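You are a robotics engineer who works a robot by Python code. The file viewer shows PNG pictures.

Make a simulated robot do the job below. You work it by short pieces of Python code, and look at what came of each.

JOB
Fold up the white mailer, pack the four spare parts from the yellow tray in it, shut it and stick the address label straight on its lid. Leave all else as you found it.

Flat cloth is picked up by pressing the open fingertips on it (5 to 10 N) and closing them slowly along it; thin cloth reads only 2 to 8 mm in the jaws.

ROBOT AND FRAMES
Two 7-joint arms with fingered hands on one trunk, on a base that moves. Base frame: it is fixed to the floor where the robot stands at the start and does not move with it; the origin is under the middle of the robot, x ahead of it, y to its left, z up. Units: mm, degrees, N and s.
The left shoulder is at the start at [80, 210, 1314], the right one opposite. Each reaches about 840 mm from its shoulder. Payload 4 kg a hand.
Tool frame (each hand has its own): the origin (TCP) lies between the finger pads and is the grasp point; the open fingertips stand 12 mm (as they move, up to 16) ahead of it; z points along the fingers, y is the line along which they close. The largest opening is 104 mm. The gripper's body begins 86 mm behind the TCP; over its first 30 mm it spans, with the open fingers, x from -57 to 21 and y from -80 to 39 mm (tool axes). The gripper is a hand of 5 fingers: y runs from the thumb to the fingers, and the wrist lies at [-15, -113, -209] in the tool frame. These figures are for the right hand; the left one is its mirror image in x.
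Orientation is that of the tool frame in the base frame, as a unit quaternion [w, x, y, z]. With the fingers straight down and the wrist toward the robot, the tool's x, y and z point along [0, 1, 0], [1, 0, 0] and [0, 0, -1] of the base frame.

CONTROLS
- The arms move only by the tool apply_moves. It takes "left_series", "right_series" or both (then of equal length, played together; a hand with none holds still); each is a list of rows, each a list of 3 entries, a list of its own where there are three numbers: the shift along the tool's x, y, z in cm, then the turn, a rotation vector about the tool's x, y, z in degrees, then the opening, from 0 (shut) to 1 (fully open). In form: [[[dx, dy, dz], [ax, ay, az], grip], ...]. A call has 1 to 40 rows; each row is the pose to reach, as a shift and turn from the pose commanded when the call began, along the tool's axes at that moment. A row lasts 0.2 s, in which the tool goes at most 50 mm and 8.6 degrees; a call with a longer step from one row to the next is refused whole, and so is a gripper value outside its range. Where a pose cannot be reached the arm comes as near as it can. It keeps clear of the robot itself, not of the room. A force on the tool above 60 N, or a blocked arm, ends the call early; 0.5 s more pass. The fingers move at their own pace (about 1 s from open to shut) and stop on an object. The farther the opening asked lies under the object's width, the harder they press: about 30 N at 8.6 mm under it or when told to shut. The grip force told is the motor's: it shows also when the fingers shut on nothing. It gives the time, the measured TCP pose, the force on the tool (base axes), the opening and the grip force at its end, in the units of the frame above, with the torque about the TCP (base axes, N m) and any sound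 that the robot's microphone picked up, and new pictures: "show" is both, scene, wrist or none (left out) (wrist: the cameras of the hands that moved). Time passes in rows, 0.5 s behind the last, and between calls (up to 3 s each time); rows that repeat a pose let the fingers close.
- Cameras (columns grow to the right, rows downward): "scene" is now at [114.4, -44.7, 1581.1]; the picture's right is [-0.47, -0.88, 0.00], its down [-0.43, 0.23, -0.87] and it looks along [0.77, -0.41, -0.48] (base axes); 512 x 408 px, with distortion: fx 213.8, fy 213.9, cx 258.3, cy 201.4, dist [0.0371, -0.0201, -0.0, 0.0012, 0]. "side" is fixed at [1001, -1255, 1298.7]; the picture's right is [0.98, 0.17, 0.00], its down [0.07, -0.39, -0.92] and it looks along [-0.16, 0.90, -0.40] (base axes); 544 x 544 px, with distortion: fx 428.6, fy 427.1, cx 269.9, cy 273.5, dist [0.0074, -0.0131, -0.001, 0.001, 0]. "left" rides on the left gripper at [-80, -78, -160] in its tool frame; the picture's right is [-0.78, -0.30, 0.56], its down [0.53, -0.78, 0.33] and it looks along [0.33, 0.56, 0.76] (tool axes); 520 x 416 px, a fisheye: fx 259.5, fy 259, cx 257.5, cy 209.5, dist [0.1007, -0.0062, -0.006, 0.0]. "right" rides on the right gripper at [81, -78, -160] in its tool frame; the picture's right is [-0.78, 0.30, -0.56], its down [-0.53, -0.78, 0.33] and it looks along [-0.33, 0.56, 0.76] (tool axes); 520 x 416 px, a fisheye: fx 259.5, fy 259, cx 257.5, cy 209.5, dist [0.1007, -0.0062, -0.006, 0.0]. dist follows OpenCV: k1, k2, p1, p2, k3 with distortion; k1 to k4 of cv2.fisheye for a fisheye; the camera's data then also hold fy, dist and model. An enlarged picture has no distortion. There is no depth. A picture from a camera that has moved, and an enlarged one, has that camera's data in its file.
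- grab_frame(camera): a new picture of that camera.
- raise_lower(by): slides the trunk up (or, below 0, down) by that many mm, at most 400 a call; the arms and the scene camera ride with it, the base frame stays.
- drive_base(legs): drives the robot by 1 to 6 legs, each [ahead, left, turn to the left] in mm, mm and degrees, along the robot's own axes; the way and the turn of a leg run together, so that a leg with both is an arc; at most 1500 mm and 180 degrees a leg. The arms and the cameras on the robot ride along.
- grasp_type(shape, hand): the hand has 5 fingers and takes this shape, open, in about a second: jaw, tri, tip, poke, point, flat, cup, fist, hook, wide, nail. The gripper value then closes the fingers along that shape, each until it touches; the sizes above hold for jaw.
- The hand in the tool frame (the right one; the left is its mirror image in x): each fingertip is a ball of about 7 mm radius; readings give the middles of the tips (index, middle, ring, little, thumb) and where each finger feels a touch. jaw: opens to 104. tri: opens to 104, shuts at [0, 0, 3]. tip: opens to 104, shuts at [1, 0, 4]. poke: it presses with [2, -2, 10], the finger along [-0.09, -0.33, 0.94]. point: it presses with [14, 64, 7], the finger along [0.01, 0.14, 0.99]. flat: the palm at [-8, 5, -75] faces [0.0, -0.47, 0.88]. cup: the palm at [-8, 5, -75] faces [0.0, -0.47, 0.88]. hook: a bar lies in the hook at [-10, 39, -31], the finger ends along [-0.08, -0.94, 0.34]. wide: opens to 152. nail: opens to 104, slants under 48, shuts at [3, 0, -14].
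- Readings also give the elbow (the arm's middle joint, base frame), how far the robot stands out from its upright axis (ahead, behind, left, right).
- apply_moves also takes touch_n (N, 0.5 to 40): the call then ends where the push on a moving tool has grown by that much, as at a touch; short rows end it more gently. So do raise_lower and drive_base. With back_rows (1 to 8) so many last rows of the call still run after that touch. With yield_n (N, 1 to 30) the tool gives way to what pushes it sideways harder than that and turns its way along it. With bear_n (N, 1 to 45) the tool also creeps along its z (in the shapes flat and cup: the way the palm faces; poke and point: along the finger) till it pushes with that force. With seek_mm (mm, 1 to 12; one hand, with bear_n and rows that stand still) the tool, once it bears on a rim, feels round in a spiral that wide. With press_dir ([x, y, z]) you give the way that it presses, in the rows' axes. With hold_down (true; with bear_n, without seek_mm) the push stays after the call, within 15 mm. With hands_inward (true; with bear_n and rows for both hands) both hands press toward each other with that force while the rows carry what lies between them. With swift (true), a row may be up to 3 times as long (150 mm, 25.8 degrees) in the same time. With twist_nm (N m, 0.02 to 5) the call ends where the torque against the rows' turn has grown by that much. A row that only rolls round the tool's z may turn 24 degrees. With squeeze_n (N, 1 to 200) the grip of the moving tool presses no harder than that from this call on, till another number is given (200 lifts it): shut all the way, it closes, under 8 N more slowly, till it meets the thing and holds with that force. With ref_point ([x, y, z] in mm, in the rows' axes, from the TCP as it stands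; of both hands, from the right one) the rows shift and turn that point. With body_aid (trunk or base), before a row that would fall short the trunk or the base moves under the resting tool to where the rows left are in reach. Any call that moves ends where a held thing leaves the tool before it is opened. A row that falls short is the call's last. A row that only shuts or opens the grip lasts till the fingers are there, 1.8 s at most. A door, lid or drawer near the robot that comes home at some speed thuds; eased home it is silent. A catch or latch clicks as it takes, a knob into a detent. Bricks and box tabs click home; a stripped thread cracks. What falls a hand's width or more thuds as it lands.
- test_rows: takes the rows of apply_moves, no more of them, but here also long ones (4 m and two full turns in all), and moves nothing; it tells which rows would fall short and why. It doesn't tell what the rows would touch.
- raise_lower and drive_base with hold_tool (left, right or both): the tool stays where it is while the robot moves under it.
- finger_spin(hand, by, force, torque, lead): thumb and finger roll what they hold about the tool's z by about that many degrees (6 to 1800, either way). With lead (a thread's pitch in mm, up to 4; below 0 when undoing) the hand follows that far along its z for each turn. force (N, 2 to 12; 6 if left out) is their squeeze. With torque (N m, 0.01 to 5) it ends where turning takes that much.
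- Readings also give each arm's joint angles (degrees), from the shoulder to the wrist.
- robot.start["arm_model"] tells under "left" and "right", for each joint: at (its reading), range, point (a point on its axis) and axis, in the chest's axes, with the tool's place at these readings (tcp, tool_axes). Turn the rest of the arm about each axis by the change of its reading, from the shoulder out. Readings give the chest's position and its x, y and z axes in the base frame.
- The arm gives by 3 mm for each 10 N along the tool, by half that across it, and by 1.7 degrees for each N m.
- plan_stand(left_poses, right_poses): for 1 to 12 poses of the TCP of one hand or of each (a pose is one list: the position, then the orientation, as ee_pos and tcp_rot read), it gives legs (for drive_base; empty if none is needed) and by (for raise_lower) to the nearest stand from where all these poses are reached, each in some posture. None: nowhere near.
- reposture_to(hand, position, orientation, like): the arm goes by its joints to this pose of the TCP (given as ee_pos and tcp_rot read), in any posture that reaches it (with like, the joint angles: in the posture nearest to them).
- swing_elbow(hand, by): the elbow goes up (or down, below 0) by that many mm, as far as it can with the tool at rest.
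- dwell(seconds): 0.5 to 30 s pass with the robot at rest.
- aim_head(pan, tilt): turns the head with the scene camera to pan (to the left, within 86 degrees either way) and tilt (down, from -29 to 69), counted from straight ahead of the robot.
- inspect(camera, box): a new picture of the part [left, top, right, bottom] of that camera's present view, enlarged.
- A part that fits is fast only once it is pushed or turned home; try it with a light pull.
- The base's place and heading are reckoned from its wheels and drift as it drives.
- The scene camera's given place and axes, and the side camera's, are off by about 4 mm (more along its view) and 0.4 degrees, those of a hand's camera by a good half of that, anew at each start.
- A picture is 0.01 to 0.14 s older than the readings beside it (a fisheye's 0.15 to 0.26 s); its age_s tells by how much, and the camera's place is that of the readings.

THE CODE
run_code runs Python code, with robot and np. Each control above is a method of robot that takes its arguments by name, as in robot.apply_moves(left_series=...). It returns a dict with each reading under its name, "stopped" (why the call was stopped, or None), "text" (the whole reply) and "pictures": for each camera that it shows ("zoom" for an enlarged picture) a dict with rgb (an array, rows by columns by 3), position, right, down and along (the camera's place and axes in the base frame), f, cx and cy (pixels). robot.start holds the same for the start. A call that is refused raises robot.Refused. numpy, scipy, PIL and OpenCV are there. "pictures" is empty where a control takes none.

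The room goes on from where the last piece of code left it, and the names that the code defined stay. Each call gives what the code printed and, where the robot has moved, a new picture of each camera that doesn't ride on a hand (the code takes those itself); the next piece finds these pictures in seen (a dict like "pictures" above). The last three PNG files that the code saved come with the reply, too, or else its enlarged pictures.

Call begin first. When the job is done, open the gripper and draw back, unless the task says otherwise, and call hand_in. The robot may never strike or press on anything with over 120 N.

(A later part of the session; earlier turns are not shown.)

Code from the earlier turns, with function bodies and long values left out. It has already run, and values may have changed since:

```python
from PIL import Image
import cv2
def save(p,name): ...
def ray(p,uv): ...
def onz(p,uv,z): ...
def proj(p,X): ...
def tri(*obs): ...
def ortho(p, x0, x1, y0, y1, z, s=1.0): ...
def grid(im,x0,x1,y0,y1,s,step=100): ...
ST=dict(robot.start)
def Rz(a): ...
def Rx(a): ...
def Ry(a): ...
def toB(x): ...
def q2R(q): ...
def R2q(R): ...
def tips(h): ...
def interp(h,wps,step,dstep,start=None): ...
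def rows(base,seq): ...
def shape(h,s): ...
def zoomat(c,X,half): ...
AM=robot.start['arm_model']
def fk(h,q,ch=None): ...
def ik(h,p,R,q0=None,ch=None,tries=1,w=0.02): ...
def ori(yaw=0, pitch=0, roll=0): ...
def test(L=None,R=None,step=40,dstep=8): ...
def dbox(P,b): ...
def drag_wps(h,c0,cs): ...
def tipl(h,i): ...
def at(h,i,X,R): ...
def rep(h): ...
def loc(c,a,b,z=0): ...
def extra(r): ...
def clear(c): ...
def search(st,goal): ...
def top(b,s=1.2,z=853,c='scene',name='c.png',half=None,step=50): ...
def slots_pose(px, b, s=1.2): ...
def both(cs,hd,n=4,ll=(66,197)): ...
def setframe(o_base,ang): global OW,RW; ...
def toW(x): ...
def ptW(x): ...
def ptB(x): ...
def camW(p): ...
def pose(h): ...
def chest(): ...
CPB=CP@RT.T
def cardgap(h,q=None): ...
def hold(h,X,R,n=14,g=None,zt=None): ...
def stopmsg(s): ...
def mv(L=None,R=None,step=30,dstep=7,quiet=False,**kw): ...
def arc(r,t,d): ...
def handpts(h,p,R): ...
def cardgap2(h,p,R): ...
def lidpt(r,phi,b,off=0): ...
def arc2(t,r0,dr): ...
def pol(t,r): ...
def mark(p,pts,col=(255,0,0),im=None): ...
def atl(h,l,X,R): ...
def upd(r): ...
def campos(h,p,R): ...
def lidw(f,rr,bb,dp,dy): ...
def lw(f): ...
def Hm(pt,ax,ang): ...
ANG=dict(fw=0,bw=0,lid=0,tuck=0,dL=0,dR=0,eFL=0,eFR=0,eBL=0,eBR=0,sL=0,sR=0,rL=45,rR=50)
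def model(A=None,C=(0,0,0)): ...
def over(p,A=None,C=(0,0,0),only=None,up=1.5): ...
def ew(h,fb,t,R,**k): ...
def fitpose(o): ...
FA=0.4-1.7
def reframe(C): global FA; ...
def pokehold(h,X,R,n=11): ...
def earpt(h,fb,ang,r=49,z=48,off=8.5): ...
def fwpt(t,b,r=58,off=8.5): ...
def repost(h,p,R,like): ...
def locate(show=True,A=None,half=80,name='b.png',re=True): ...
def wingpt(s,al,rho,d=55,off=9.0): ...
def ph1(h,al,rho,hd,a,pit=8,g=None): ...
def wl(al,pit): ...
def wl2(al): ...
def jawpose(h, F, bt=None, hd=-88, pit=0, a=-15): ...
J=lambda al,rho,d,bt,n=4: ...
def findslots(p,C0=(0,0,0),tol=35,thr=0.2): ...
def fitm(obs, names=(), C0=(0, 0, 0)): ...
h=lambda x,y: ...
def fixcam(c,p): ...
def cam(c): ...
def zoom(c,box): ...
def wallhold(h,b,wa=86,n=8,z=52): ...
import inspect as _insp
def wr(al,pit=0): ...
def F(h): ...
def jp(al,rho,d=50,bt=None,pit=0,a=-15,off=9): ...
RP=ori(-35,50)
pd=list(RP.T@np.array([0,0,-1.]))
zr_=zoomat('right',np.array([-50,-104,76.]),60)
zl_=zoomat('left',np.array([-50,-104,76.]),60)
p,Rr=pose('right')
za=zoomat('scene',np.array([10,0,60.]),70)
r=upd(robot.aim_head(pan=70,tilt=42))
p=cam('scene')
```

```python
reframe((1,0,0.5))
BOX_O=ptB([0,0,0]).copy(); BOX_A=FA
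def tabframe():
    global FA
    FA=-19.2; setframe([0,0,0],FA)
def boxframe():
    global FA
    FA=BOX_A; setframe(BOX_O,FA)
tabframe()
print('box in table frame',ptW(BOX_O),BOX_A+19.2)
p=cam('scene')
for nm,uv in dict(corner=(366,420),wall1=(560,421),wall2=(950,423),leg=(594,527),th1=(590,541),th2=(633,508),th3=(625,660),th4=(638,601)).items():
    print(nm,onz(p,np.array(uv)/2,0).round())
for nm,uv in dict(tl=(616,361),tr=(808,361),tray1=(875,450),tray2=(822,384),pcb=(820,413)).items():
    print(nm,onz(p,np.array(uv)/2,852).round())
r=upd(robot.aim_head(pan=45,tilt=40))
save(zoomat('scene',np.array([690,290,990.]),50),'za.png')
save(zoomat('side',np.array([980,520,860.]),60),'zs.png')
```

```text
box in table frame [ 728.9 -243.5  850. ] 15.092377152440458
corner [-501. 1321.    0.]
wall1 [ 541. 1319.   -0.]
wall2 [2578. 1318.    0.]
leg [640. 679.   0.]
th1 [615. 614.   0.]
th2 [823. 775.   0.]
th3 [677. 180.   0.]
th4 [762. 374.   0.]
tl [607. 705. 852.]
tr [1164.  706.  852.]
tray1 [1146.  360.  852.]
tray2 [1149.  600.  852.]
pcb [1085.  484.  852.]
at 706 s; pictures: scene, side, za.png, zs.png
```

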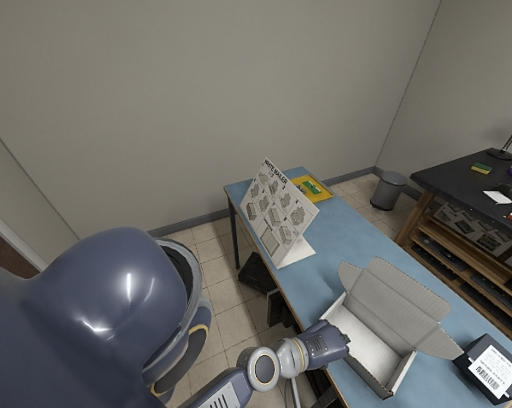

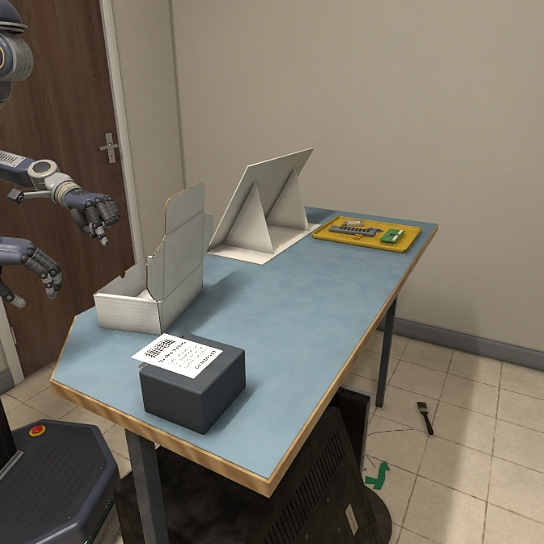

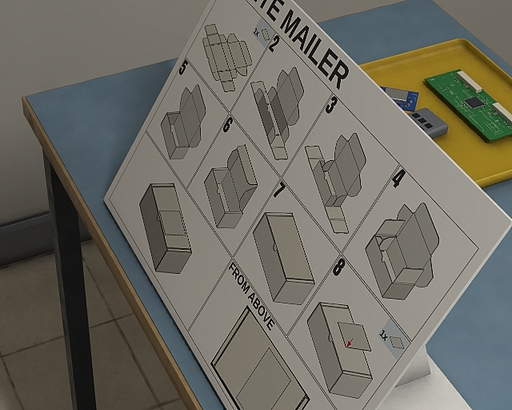

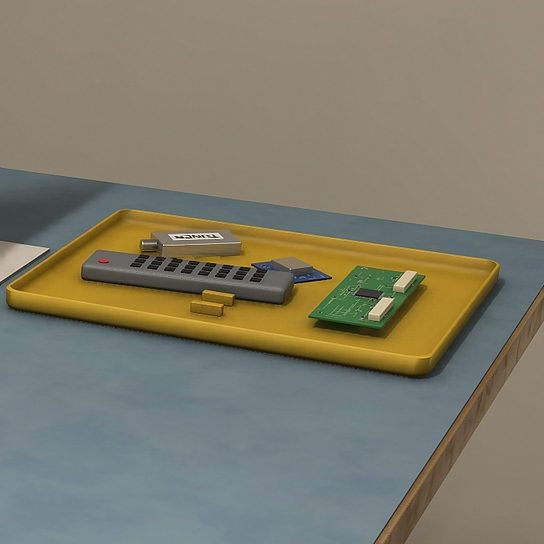

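```python
def odo():
    x,y,th=ST['robot x, y, heading']; q=Rz(19.2)@np.array([x,y,0.]); return np.array([q[0],q[1],th+19.2])
def robframe():
    global FA
    x,y,th=ST['robot x, y, heading']; FA=th; setframe([x,y,0],th)
def goto(*wps,**kw):
    # waypoints (u,v,hd) in table frame; translation first, then turn
    u,v,hd=odo(); legs=[]
    for w in wps:
        d=Rz(-hd)@np.array([w[0]-u,w[1]-v,0.])
        if np.hypot(d[0],d[1])>2: legs.append([float(d[0]),float(d[1]),0])
        if abs(w[2]-hd)>0.3: legs.append([0,0,float(w[2]-hd)])
        u,v,hd=w
    r=upd(robot.drive_base(legs=legs,**kw)); print('drive',odo().round(1),r['stopped'],r.get('heard'),ST['stands out']); return r
print(odo())
r=goto((130,-418,20.2))
robframe()
print(rep('left'));print(rep('right'))
PARK={'left':(np.array([400,230,1030.]),ori(-10,25)),'right':(np.array([400,-260,1000.]),ori(15,25))}
test(L=[PARK['left']],R=[PARK['right']])
mv(L=[PARK['left']],R=[PARK['right']])
shape('left','jaw')
print(ST['stands out'])
```

```text
[ 286.3 -417.6   20.2]
drive [ 130.  -422.5   20.4] None None [413.0, 270.0, 285.0, 367.0]
L p=[361.5  44.8 989.8] F=[-0.5 -0.4  0.2] op=0.0 idx=[361.6  42.5 986.9] th=[ 336.1   49.6 1022.1] q=[10, -39, -19, 115, 51, -19, -68]
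R p=[ 353.9 -189.8  972.3] F=[0.1 1.3 0.9] op=37.9 idx=[ 369.7 -169.6  974.9] th=[ 335.8 -205.3  963.4] q=[38, -18, -5, 116, 48, -82, -74]
every row is in reach
left fingertips at the last pose, as now bent (base frame): [[380.0, -206.0, 1025.0], [358.0, -191.0, 1069.0], [354.0, -174.0, 1075.0], [352.0, -162.0, 1081.0], [359.0, -206.0, 1064.0]]
right fingertips at the last pose, as now bent (base frame): [[413.0, -682.0, 1006.0], [418.0, -698.0, 1006.0], [421.0, -714.0, 1009.0], [422.0, -729.0, 1021.0], [369.0, -700.0, 986.0]]
L p=[ 400.7  230.1 1029.3] F=[ 0.2  0.4 -0.9] op=0.0 idx=[ 401.   227.9 1026.3] th=[ 380.   227.5 1065. ] q=[24, -25, 2, 124, 43, -51, -48] err=1.0/0.3
R p=[ 401.8 -261.6  998.2] F=[ 0.8  0.8 -1.1] op=37.9 idx=[ 423.8 -250.1 1005.1] th=[ 380.6 -267.7  985.4] q=[44, -19, -3, 115, 54, -64, -67] err=3.0/0.3
[465.0, 270.0, 333.0, 380.0]
at 711 s; pictures: scene, side
```

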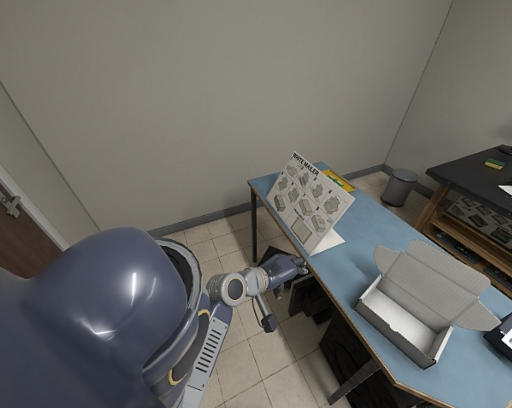

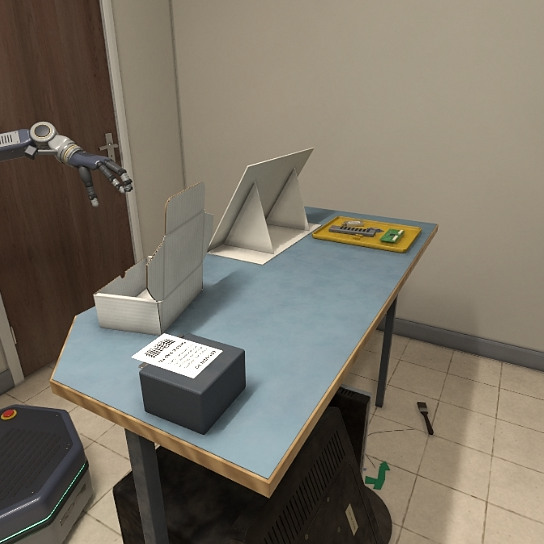

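```python
goto((130,-420,0),(130,780,-25),(300,800,-25))
tabframe()
r=upd(robot.aim_head(pan=0,tilt=42))
za=zoomat('scene',np.array([985,480,860.]),45)
Image.fromarray(cv2.resize(np.ascontiguousarray(za['rgb']),None,fx=2,fy=2,interpolation=cv2.INTER_CUBIC)).save('za.png')
```

```text
drive [304.5 788.8 -25.2] None None [467.0, 270.0, 333.0, 379.0]
at 724 s; pictures: scene, side, za.png
```

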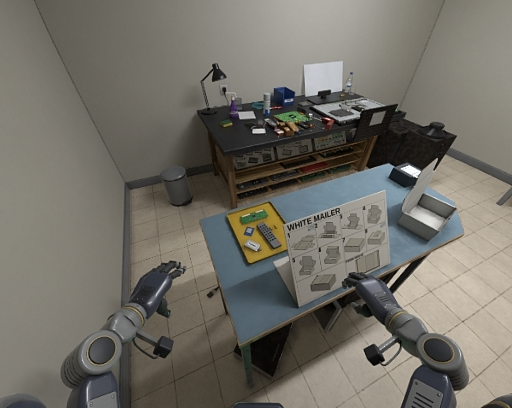

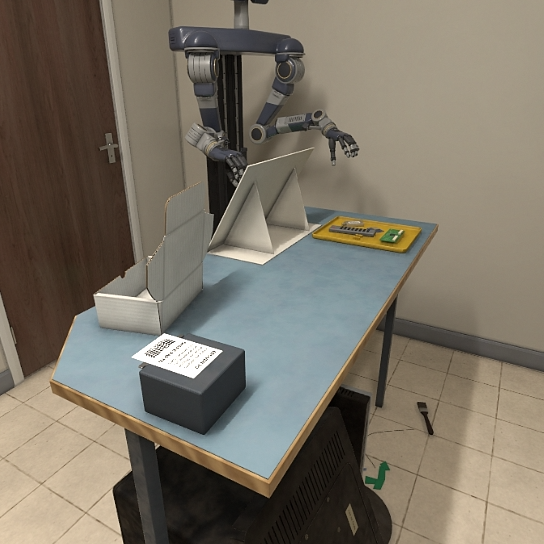

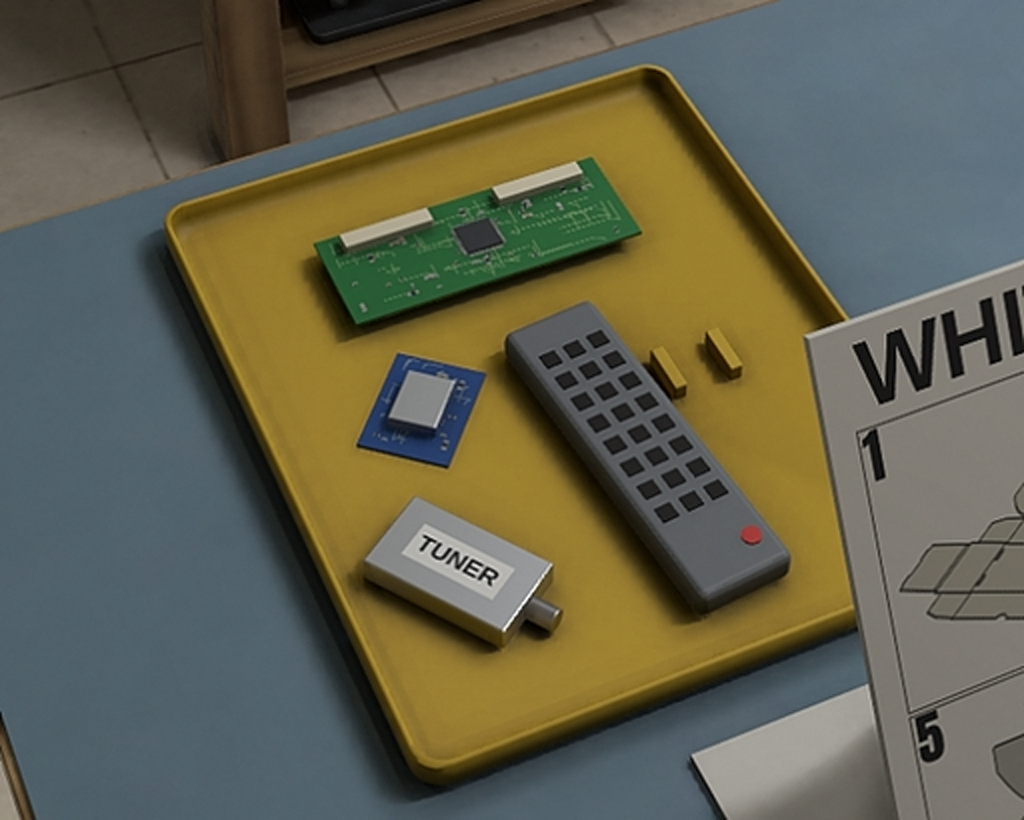

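```python
Z1=za
im=grid(ortho(Z1,790,1180,320,640,856,2.6),790,1180,320,640,2.6,50); save(im,'c.png')
hh=lambda u,v: (np.array([u,v])+0.5)/2-0.5
pts=dict(pcb=[(315,244),(593,158),(641,231),(357,321)],blue=[(398,353),(487,373),(447,465),(358,446)],tuner=[(415,497),(553,566),(503,630),(364,561)],remote=[(508,336),(588,302),(790,556),(706,596)])
for k,z in (('pcb',862),('blue',855),('tuner',866),('remote',870)):
    P=np.array([onz(Z1,hh(*uv),z) for uv in pts[k]]); print(k,P[:,:2].round(1).tolist(),'c',P.mean(0).round(1),'len',[np.linalg.norm(P[i]-P[i-1]).round(1) for i in range(4)])
p=cam('scene'); 
for nm,uv in dict(tl=(238,344),tr=(200,220)).items(): print(nm,onz(p,np.array(uv,float),850).round())
print(p['position'])
```

```text
pcb [[1102.2, 516.1], [1099.0, 385.8], [1050.1, 387.1], [1053.9, 516.5]] c [1076.3  451.4  862. ] len [np.float64(48.3), np.float64(130.3), np.float64(48.9), np.float64(129.5)]
blue [[1036.4, 505.9], [1011.1, 477.2], [974.6, 511.1], [998.3, 539.1]] c [1005.1  508.3  855. ] len [np.float64(50.6), np.float64(38.2), np.float64(49.7), np.float64(36.7)]
tuner [[957.5, 531.7], [906.1, 497.8], [888.3, 526.5], [938.1, 560.7]] c [922.5 529.2 866. ] len [np.float64(34.9), np.float64(61.6), np.float64(33.8), np.float64(60.4)]
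remote [[1013.5, 466.6], [1016.4, 429.1], [870.1, 417.3], [867.6, 454.1]] c [941.9 441.8 870. ] len [np.float64(146.5), np.float64(37.7), np.float64(146.8), np.float64(36.9)]
tl [618. 712. 850.]
tr [1175.  694.  850.]
[ 412.7  740.  1611.7]
at 726 s; pictures: c.png
```

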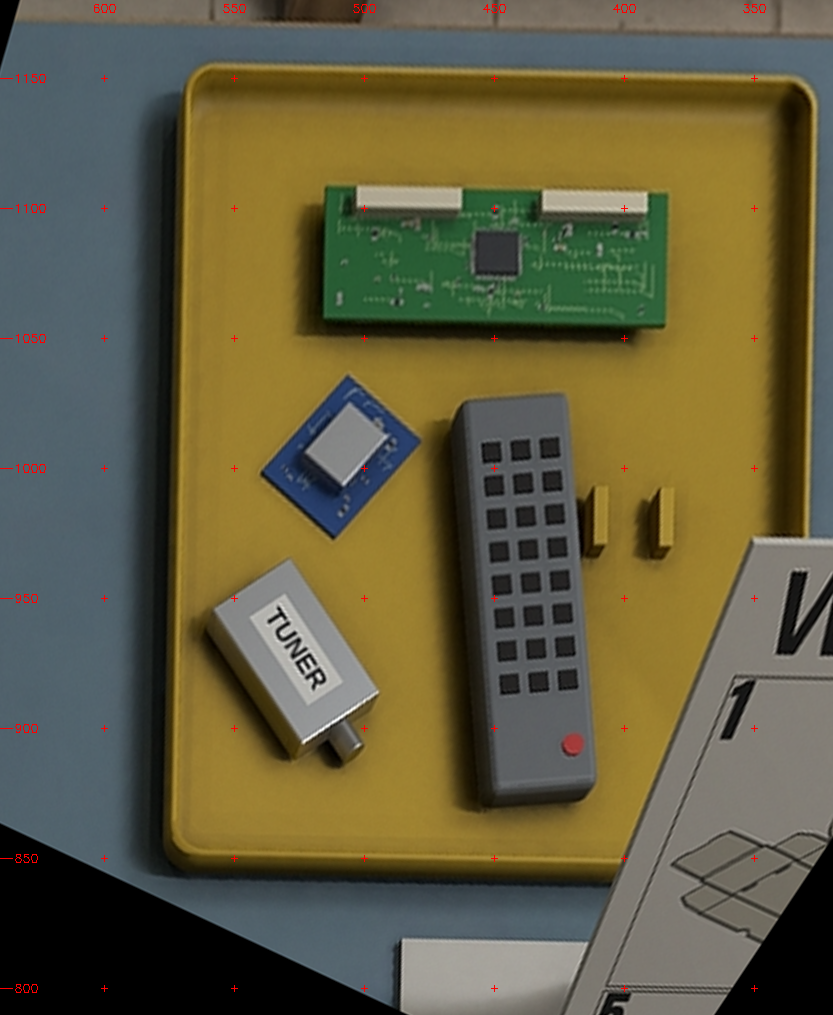

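```python
cp=ptW(CPB); print(cp.min(0).round(),cp.max(0).round(),len(cp))
print('card corner',onz(Z1,hh(806,335),1118).round(),'base corner',onz(Z1,hh(692,754),853).round())
print(ST['chest position'],ST['chest axes'])
print(AM['left']['range'])
```

```text
[611.  78. 850.] [ 771.  498. 1118.] 900
card corner [ 779.  485. 1118.] base corner [821. 484. 853.]
[548.1, 642.3, 1364.4] [[0.7159, -0.6982, -0.0008], [0.6982, 0.7159, 0.0], [0.0006, -0.0006, 1.0]]
[[-107.0, 107.0], [-66.0, 124.0], [-147.0, 147.0], [2.0, 147.0], [-164.0, 164.0], [-115.0, 115.0], [-172.0, 172.0]]
at 726 s; pictures: none, as the robot has not moved
```

```python
CPB0=CPB.copy()
def setcard(du,dv):
    global CPB
    CPB=CPB0+Rz(-19.2)@np.array([du,dv,0.])
setcard(9,-12)
def chs(u,v,hd,z): return (np.array([u,v,z])+Rz(hd)@np.array([80,0,0.]),Rz(hd))
def evalst(st,p,R,h='left',q0=(40,10,-10,60,0,-30,0)):
    ch=chs(*st); q,e=ik(h,np.array(p,float),R,q0,ch=ch,tries=1)
    pp,RR_,pts=fk(h,q,ch); S=np.vstack([np.linspace(pts[1],pts[3],10),np.linspace(pts[3],pts[5],15),np.linspace(pts[5],pp+RR_@[0,0,-40],10)])
    d=np.linalg.norm(S[:,None]-ptW(CPB)[None],axis=2).min()
    lo,hi=np.array(AM[h]['range']).T
    return dict(e=round(e,1),gap=round(d),reach=round(np.linalg.norm(pts[5]-pts[1])),mar=round(np.minimum(q-lo,hi-q).min()),elb=pts[3].round().tolist(),q=q.round().astype(int).tolist())
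G=dict(tuner=((918,526,860),ori(-56.6)),blue41=((1005,508,857),ori(-41)),blue131=((1005,508,857),ori(-131)),remote=((938,441,862),ori(-85.4)),pcb=((1076,455,858),ori(-1.4)))
for st in [(320,720,-45,1280),(320,700,-65,1280),(330,780,-50,1250)]:
    print(st)
    for k,(p,R_) in G.items(): print('  ',k,evalst(st,p,R_),cardgap2('left',np.array(p,float),R_))
```

```text
(320, 720, -45, 1280)
   tuner {'e': np.float64(0.0), 'gap': 175, 'reach': 379, 'mar': 44, 'elb': [612.0, 759.0, 981.0], 'q': [37, 9, -18, 94, 21, -71, -31]} 78.0
   blue41 {'e': np.float64(0.0), 'gap': 181, 'reach': 441, 'mar': 52, 'elb': [677.0, 742.0, 996.0], 'q': [32, 23, -17, 78, 14, -63, -12]} 138.0
   blue131 {'e': np.float64(0.0), 'gap': 198, 'reach': 580, 'mar': 21, 'elb': [809.0, 684.0, 1099.0], 'q': [27, 57, -3, 23, 37, -94, -113]} 258.0
   remote {'e': np.float64(0.0), 'gap': 166, 'reach': 465, 'mar': 41, 'elb': [708.0, 731.0, 1009.0], 'q': [30, 29, -22, 71, 39, -74, -51]} 97.0
   pcb {'e': np.float64(0.0), 'gap': 126, 'reach': 522, 'mar': 50, 'elb': [736.0, 668.0, 1039.0], 'q': [14, 40, -11, 52, -18, -64, 44]} 196.0
(320, 700, -65, 1280)
   tuner {'e': np.float64(0.0), 'gap': 150, 'reach': 359, 'mar': 34, 'elb': [582.0, 644.0, 979.0], 'q': [58, 4, 4, 99, 29, -81, -52]} 78.0
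   blue41 {'e': np.float64(0.0), 'gap': 139, 'reach': 414, 'mar': 45, 'elb': [643.0, 639.0, 987.0], 'q': [58, 16, -2, 85, 20, -70, -33]} 138.0
   blue131 {'e': np.float64(0.0), 'gap': 147, 'reach': 559, 'mar': 10, 'elb': [794.0, 631.0, 1071.0], 'q': [60, 50, -7, 36, 37, -105, -119]} 258.0
   remote {'e': np.float64(0.0), 'gap': 127, 'reach': 431, 'mar': 28, 'elb': [666.0, 637.0, 992.0], 'q': [57, 21, -9, 81, 37, -87, -67]} 97.0
   pcb {'e': np.float64(0.0), 'gap': 86, 'reach': 473, 'mar': 51, 'elb': [696.0, 597.0, 1008.0], 'q': [42, 29, -2, 69, -15, -64, 26]} 196.0
(330, 780, -50, 1250)
   tuner {'e': np.float64(0.0), 'gap': 175, 'reach': 369, 'mar': 41, 'elb': [641.0, 788.0, 953.0], 'q': [35, 13, -19, 97, 18, -74, -21]} 78.0
   blue41 {'e': np.float64(0.0), 'gap': 188, 'reach': 433, 'mar': 47, 'elb': [700.0, 763.0, 971.0], 'q': [31, 25, -16, 80, 10, -68, -5]} 138.0
   blue131 {'e': np.float64(0.0), 'gap': 223, 'reach': 571, 'mar': 18, 'elb': [817.0, 708.0, 1069.0], 'q': [28, 57, -5, 29, 40, -97, -106]} 258.0
   remote {'e': np.float64(0.0), 'gap': 175, 'reach': 461, 'mar': 39, 'elb': [731.0, 750.0, 987.0], 'q': [29, 32, -21, 72, 37, -76, -44]} 97.0
   pcb {'e': np.float64(0.0), 'gap': 139, 'reach': 524, 'mar': 47, 'elb': [753.0, 683.0, 1021.0], 'q': [14, 44, -11, 51, -19, -68, 47]} 196.0
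at 726 s; pictures: none, as the robot has not moved
```

```python
goto((315,735,-45))
upd(robot.raise_lower(by=-60))
tabframe()
shape('left','tri')
r=upd(robot.aim_head(pan=20,tilt=48))
Z2=zoomat('scene',np.array([985,470,860.]),50)
Image.fromarray(cv2.resize(np.ascontiguousarray(Z2['rgb']),None,fx=2,fy=2,interpolation=cv2.INTER_CUBIC)).save('za.png')
im=grid(ortho(Z2,790,1180,320,640,856,2.6),790,1180,320,640,2.6,50); save(im,'c.png')
print(rep('left'),ST['chest position'])
```

```text
drive [311.8 731.2 -45. ] None None [466.0, 270.0, 332.0, 380.0]
L p=[758.4 612.9 968.4] F=[0.1 0.4 0.5] op=97.1 idx=[782.3 563.8 990.7] th=[728.6 655.9 942.2] q=[25, -25, 2, 124, 43, -51, -48] [541.2, 588.4, 1304.4]
at 734 s; pictures: scene, side, za.png, c.png
```

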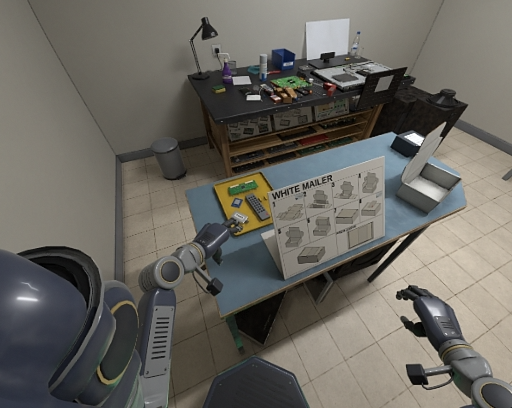

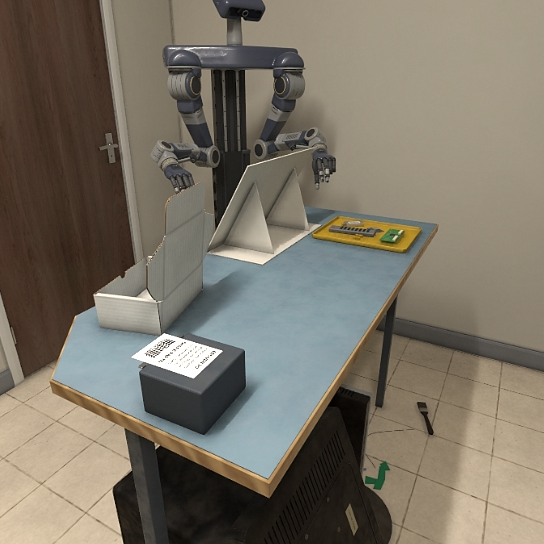

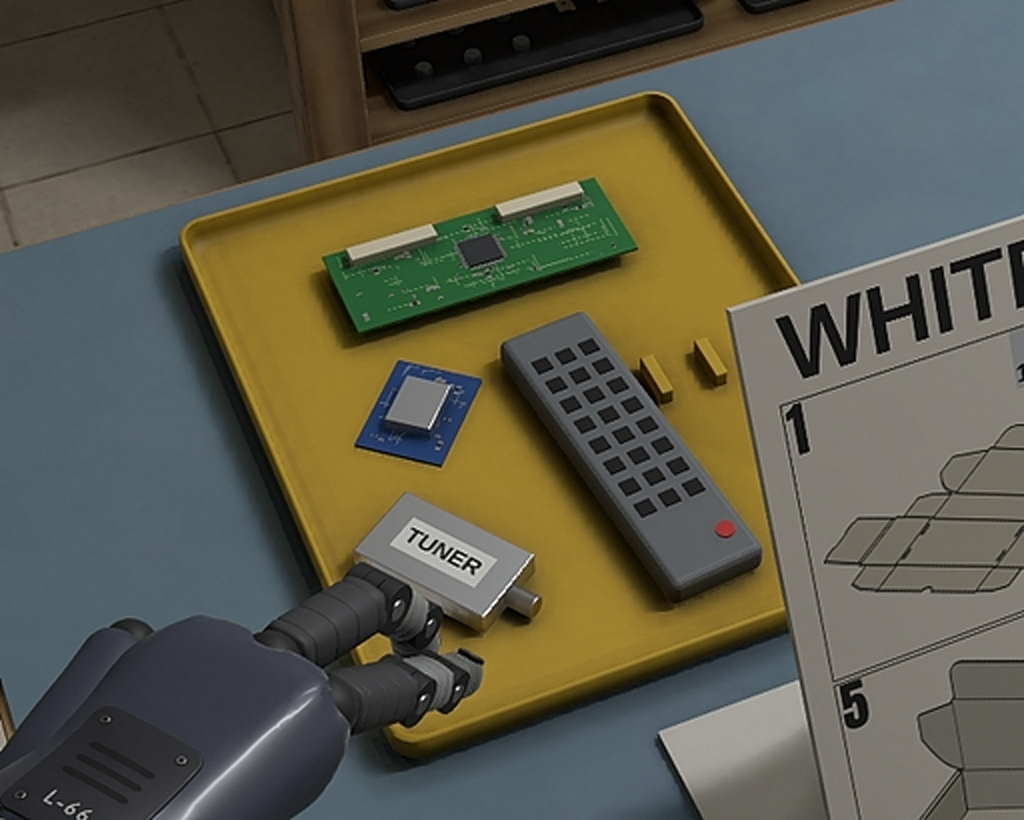

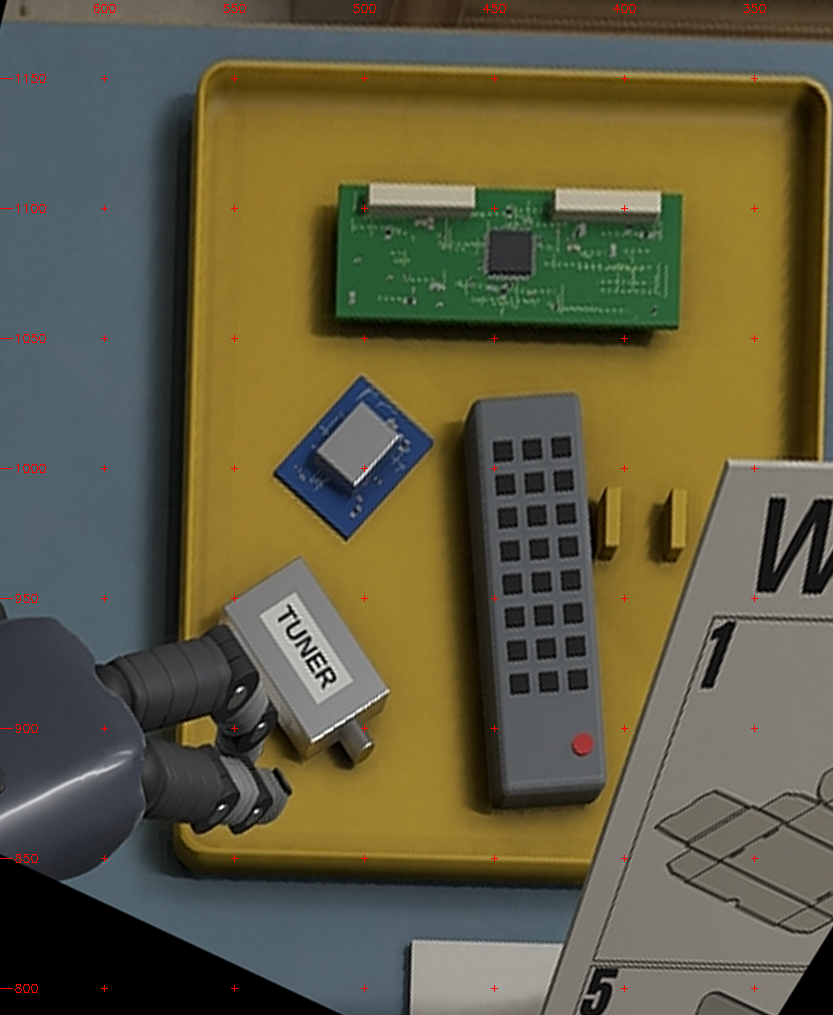

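```python
setcard(9,-17)
Rt=ori(-57)
mv(L=[(np.array([880,580,965.]),ori(-56,10),0.55),(np.array([922,524,925.]),Rt,0.55)])
print(tips('left').round(1),cardgap('left'))
Z3=zoomat('left',np.array([950,500,860.]),100)
Image.fromarray(cv2.resize(np.ascontiguousarray(Z3['rgb']),None,fx=2,fy=2,interpolation=cv2.INTER_CUBIC)).save('za.png')
im=grid(ortho(Z3,850,1080,400,600,866,3.5),850,1080,400,600,3.5,25); save(im,'c.png')
```

```text
L p=[924.8 523.2 924.2] F=[0.1 0.6 0. ] op=56.6 idx=[936.4 488.9 921.1] th=[904.4 553.4 921.2] q=[18, 28, -3, 79, 18, -73, -26] err=3.0/0.3
[[936.4 488.9 921.1]
 [951.5 497.6 920.8]
 [941.7 543.6 980.2]
 [949.9 550.  984.6]
 [904.4 553.4 921.2]] [302, 176, 163]
at 738 s; pictures: scene, side, za.png, c.png
```

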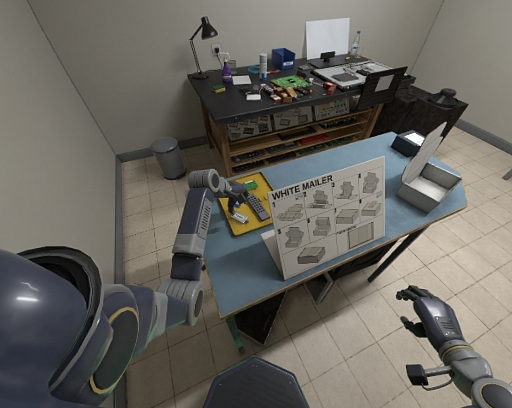

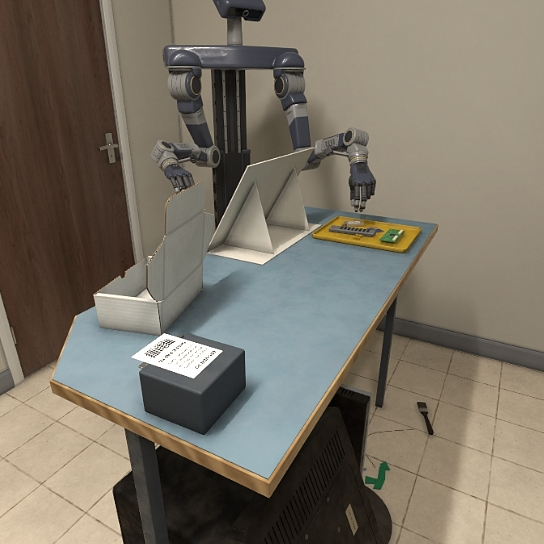

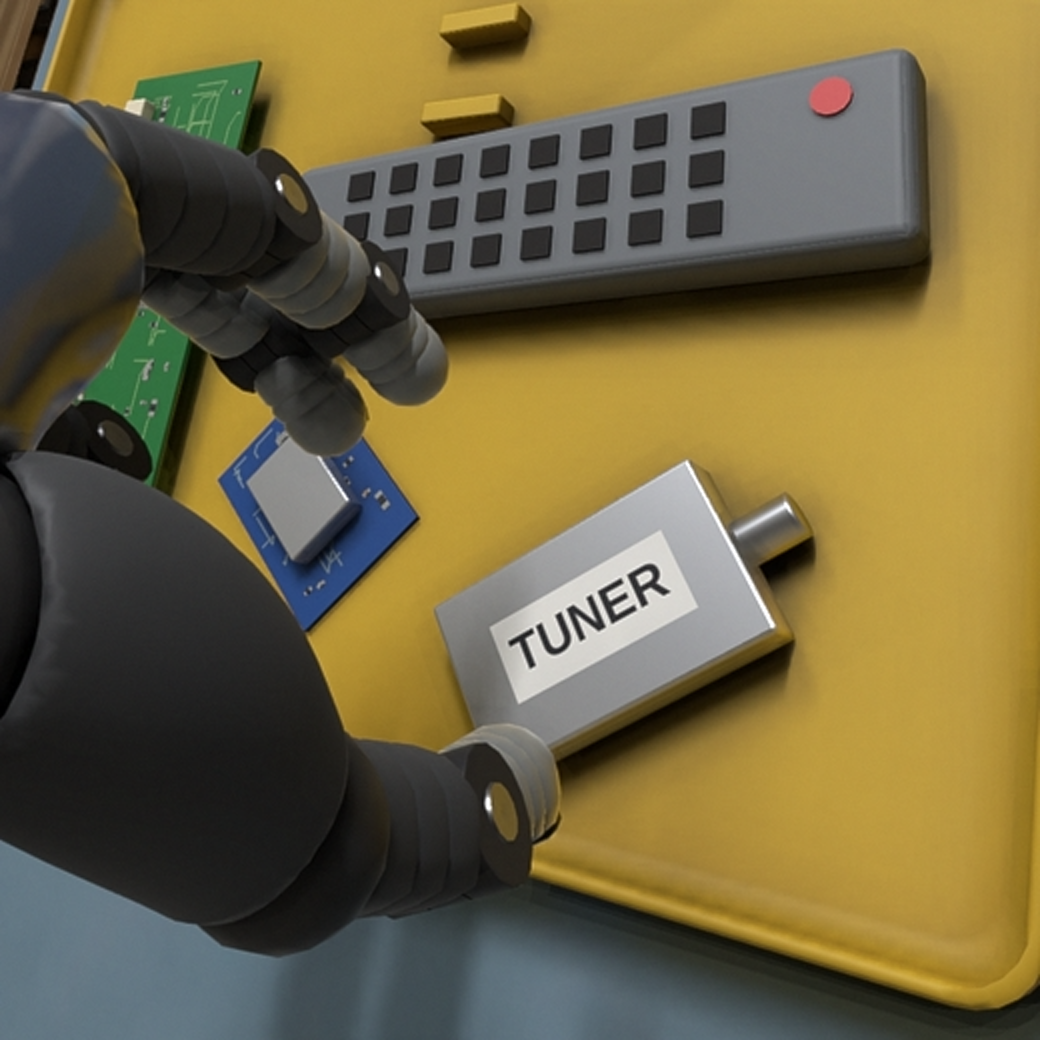

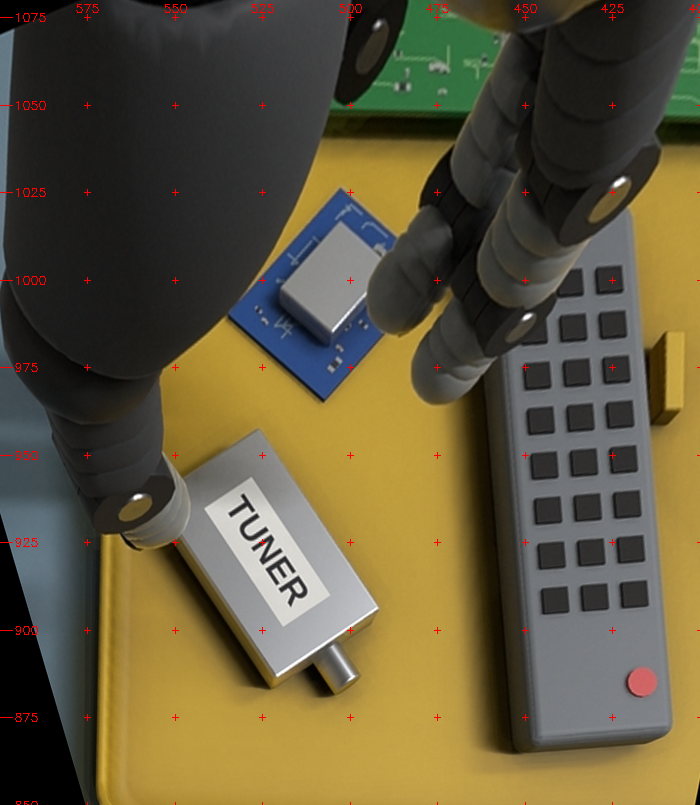

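```python
X=np.array([919,522,0.])
mv(L=[(X+[0,0,885],Rt,0.46)],step=15)
r=mv(L=[(X+[0,0,858],Rt,0.46)],step=3,touch_n=2)
p,_=pose('left'); print(tips('left').round(1))
Zg=zoomat('left',np.array([920,522,860.]),90); save(Zg,'za.png')
```

```text
L p=[918.  522.7 886.7] F=[-0.4 -0.4 -0.1] op=47.6 idx=[926.5 491.5 883. ] th=[900.5 549.4 882.4] q=[18, 25, -3, 76, 18, -67, -28] err=2.1/0.2
  STOP stopped in row 9 (left hand): the force on the tool changed by as much as was asked of 10
L p=[917.3 523.  865.9] F=[ 0.8 -0.5 -0.2] op=48.0 idx=[925.9 491.8 862.2] th=[899.9 549.7 861.6] q=[18, 24, -3, 73, 19, -64, -30] err=8.1/0.2
[[925.9 491.8 862.2]
 [941.6 501.8 861.7]
 [934.6 542.6 921.2]
 [943.9 550.3 927.6]
 [899.9 549.7 861.6]]
at 742 s; pictures: scene, side, za.png
```

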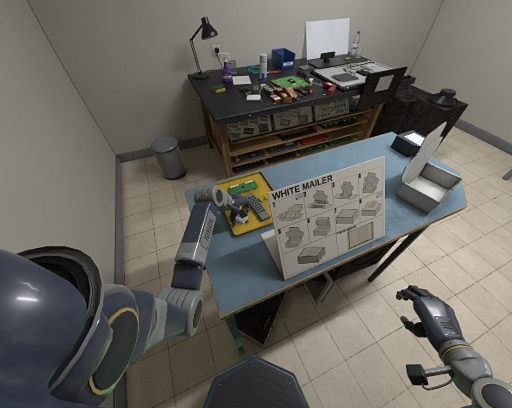

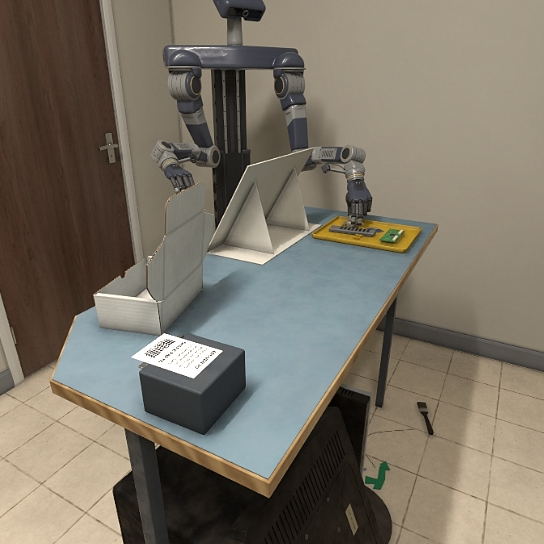

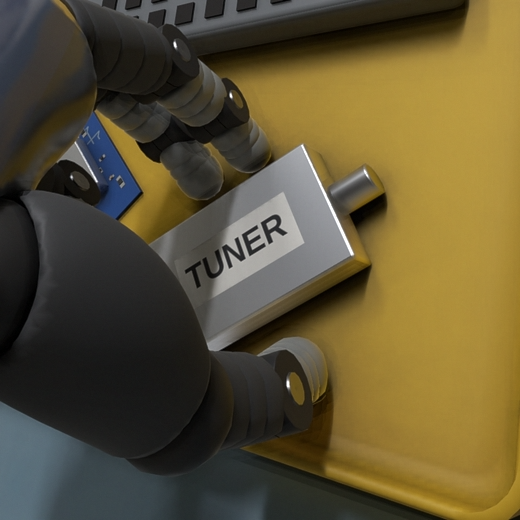

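```python
p,_=pose('left'); p=p+[0.8,-1,0.3]
mv(L=[(p,Rt,0.30,3),(p,Rt,0.1,2),(p,Rt,0.1,2)],squeeze_n=14)
print(ST['left_gripper_force'])
mv(L=[(p+[0,0,25],Rt,None)],step=8)
mv(L=[(p+[-10,25,90],Rt,None)],step=15)
save(zoomat('left',pose('left')[0],90),'za.png')
save(zoomat('side',pose('left')[0]+[0,-20,-40],60),'zs.png')
```

```text
ex {'lT': 'IMT'}
L p=[919.4 521.3 866.1] F=[0.2 0.8 0.7] op=34.0 idx=[925.8 497.  862.6] th=[907.7 539.8 863.8] q=[18, 24, -3, 72, 19, -63, -30] err=1.5/0.2
14.3
  ex {'lT': 'IMT'}
L p=[918.6 521.9 891.7] F=[ 0.7 -0.4 -0.3] op=33.7 idx=[924.9 497.7 888.2] th=[906.8 540.4 889.4] q=[18, 25, -3, 76, 18, -68, -28] err=0.7/0.2
  ex {'lT': 'IMT'}
L p=[907.9 547.7 956.3] F=[ 1.  -0.6  0.2] op=33.8 idx=[914.6 523.8 953.2] th=[894.5 565.4 954.8] q=[20, 26, -2, 88, 18, -81, -26] err=0.8/0.4
at 746 s; pictures: scene, side, za.png, zs.png
```

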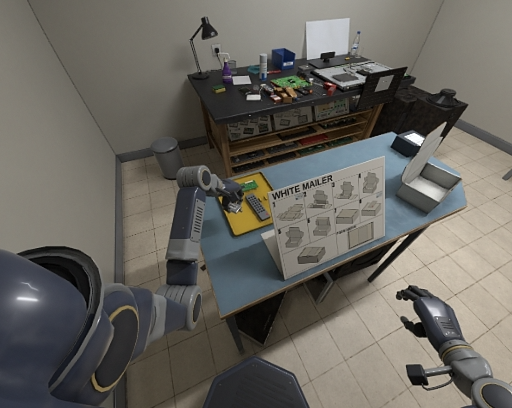

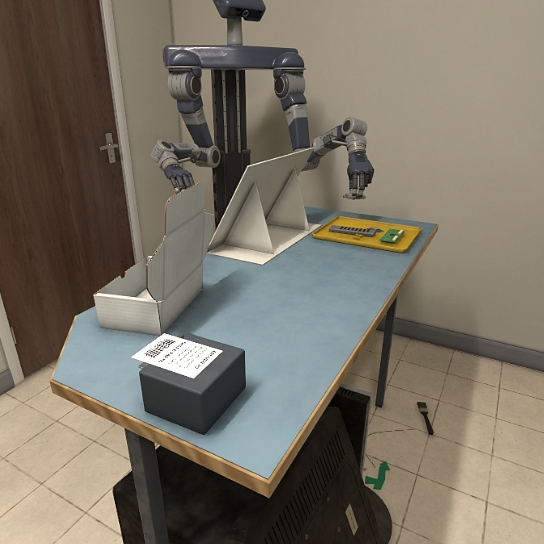

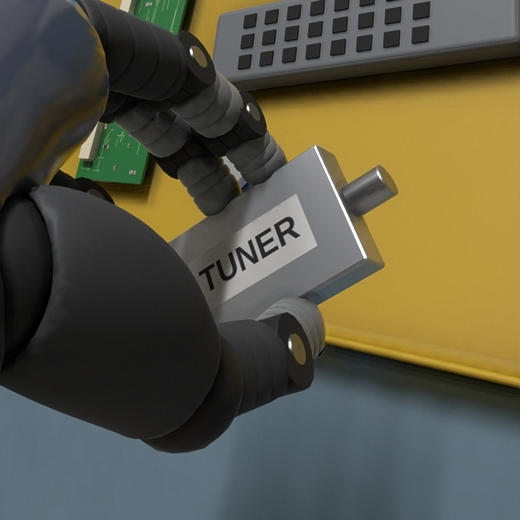

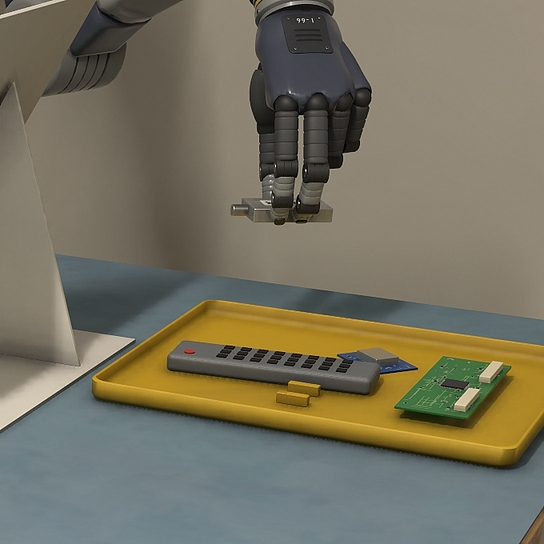

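```python
CARRY=(np.array([470,220,1020.]),ori(-5,8))
def tobox():
    upd(robot.raise_lower(by=60))
    o=odo(); goto((o[0],o[1],-22),(200,780,-10))
    robframe(); mv(L=[CARRY],step=25); print(ST['stands out'])
    goto((60,780,0),(60,-494,15),(258,-494,15))
    boxframe(); upd(robot.aim_head(pan=8,tilt=55))
tobox()
print(rep('left'))
za=zoomat('scene',np.array([10,0,60.]),70)
Image.fromarray(over(za,{},up=2)).save('zb.png')
```

```text
drive [205.4 783.2  -9.9] None None [614.0, 270.0, 374.0, 380.0]
  ex {'lT': 'IMT'}
L p=[ 470.3  220.  1019.6] F=[-0.6 -0.1 -0.4] op=32.7 idx=[ 494.   209.5 1018.9] th=[ 448.4  220.7 1014.9] q=[14, 2, -5, 114, 10, -72, -13] err=0.5/0.3
[529.0, 270.0, 290.0, 380.0]
drive [  61.8 -467.    -0.6] stopped in leg 3: the robot was blocked (the scanner: something stands in the base's way); the commanded pose is now the measured one None [528.0, 270.0, 291.0, 380.0]
L p=[-189.9   48.3  170.4] F=[ 0.   0.  -0.4] op=33.7 idx=[-170.8   32.5  169.5] th=[-210.    55.6  165.3] q=[14, 2, -5, 114, 10, -72, -13]
at 767 s; pictures: scene, side, zb.png
```

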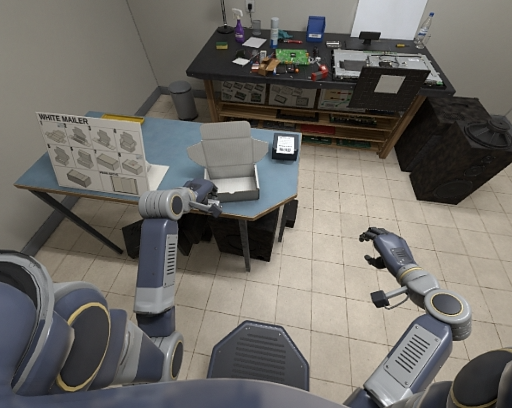

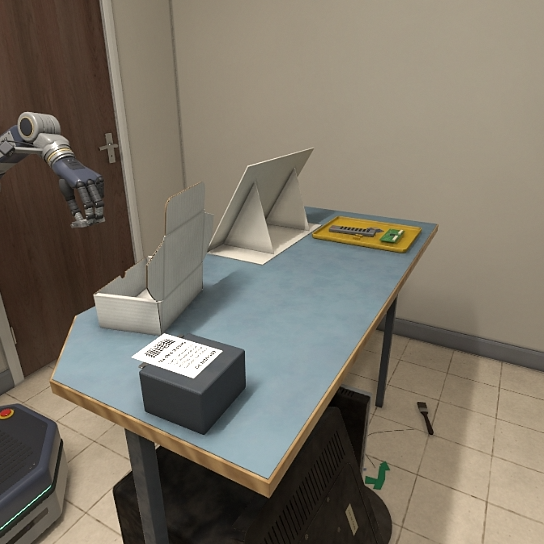

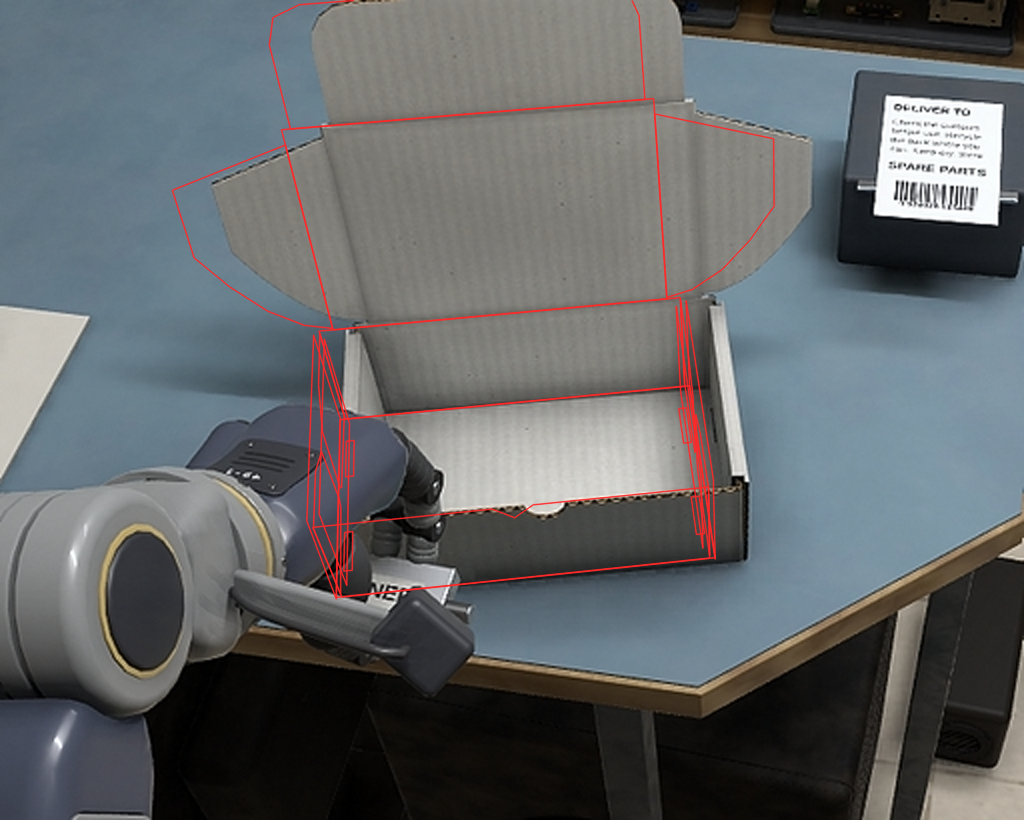

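```python
tabframe()
upd(robot.aim_head(pan=-86,tilt=66))
pA=cam('scene'); Image.fromarray(cv2.resize(np.ascontiguousarray(pA['rgb']),None,fx=2,fy=2,interpolation=cv2.INTER_CUBIC)).save('za.png')
save(cam('right'),'zr.png')
```

```text
at 769 s; pictures: scene, side, za.png, zr.png
```

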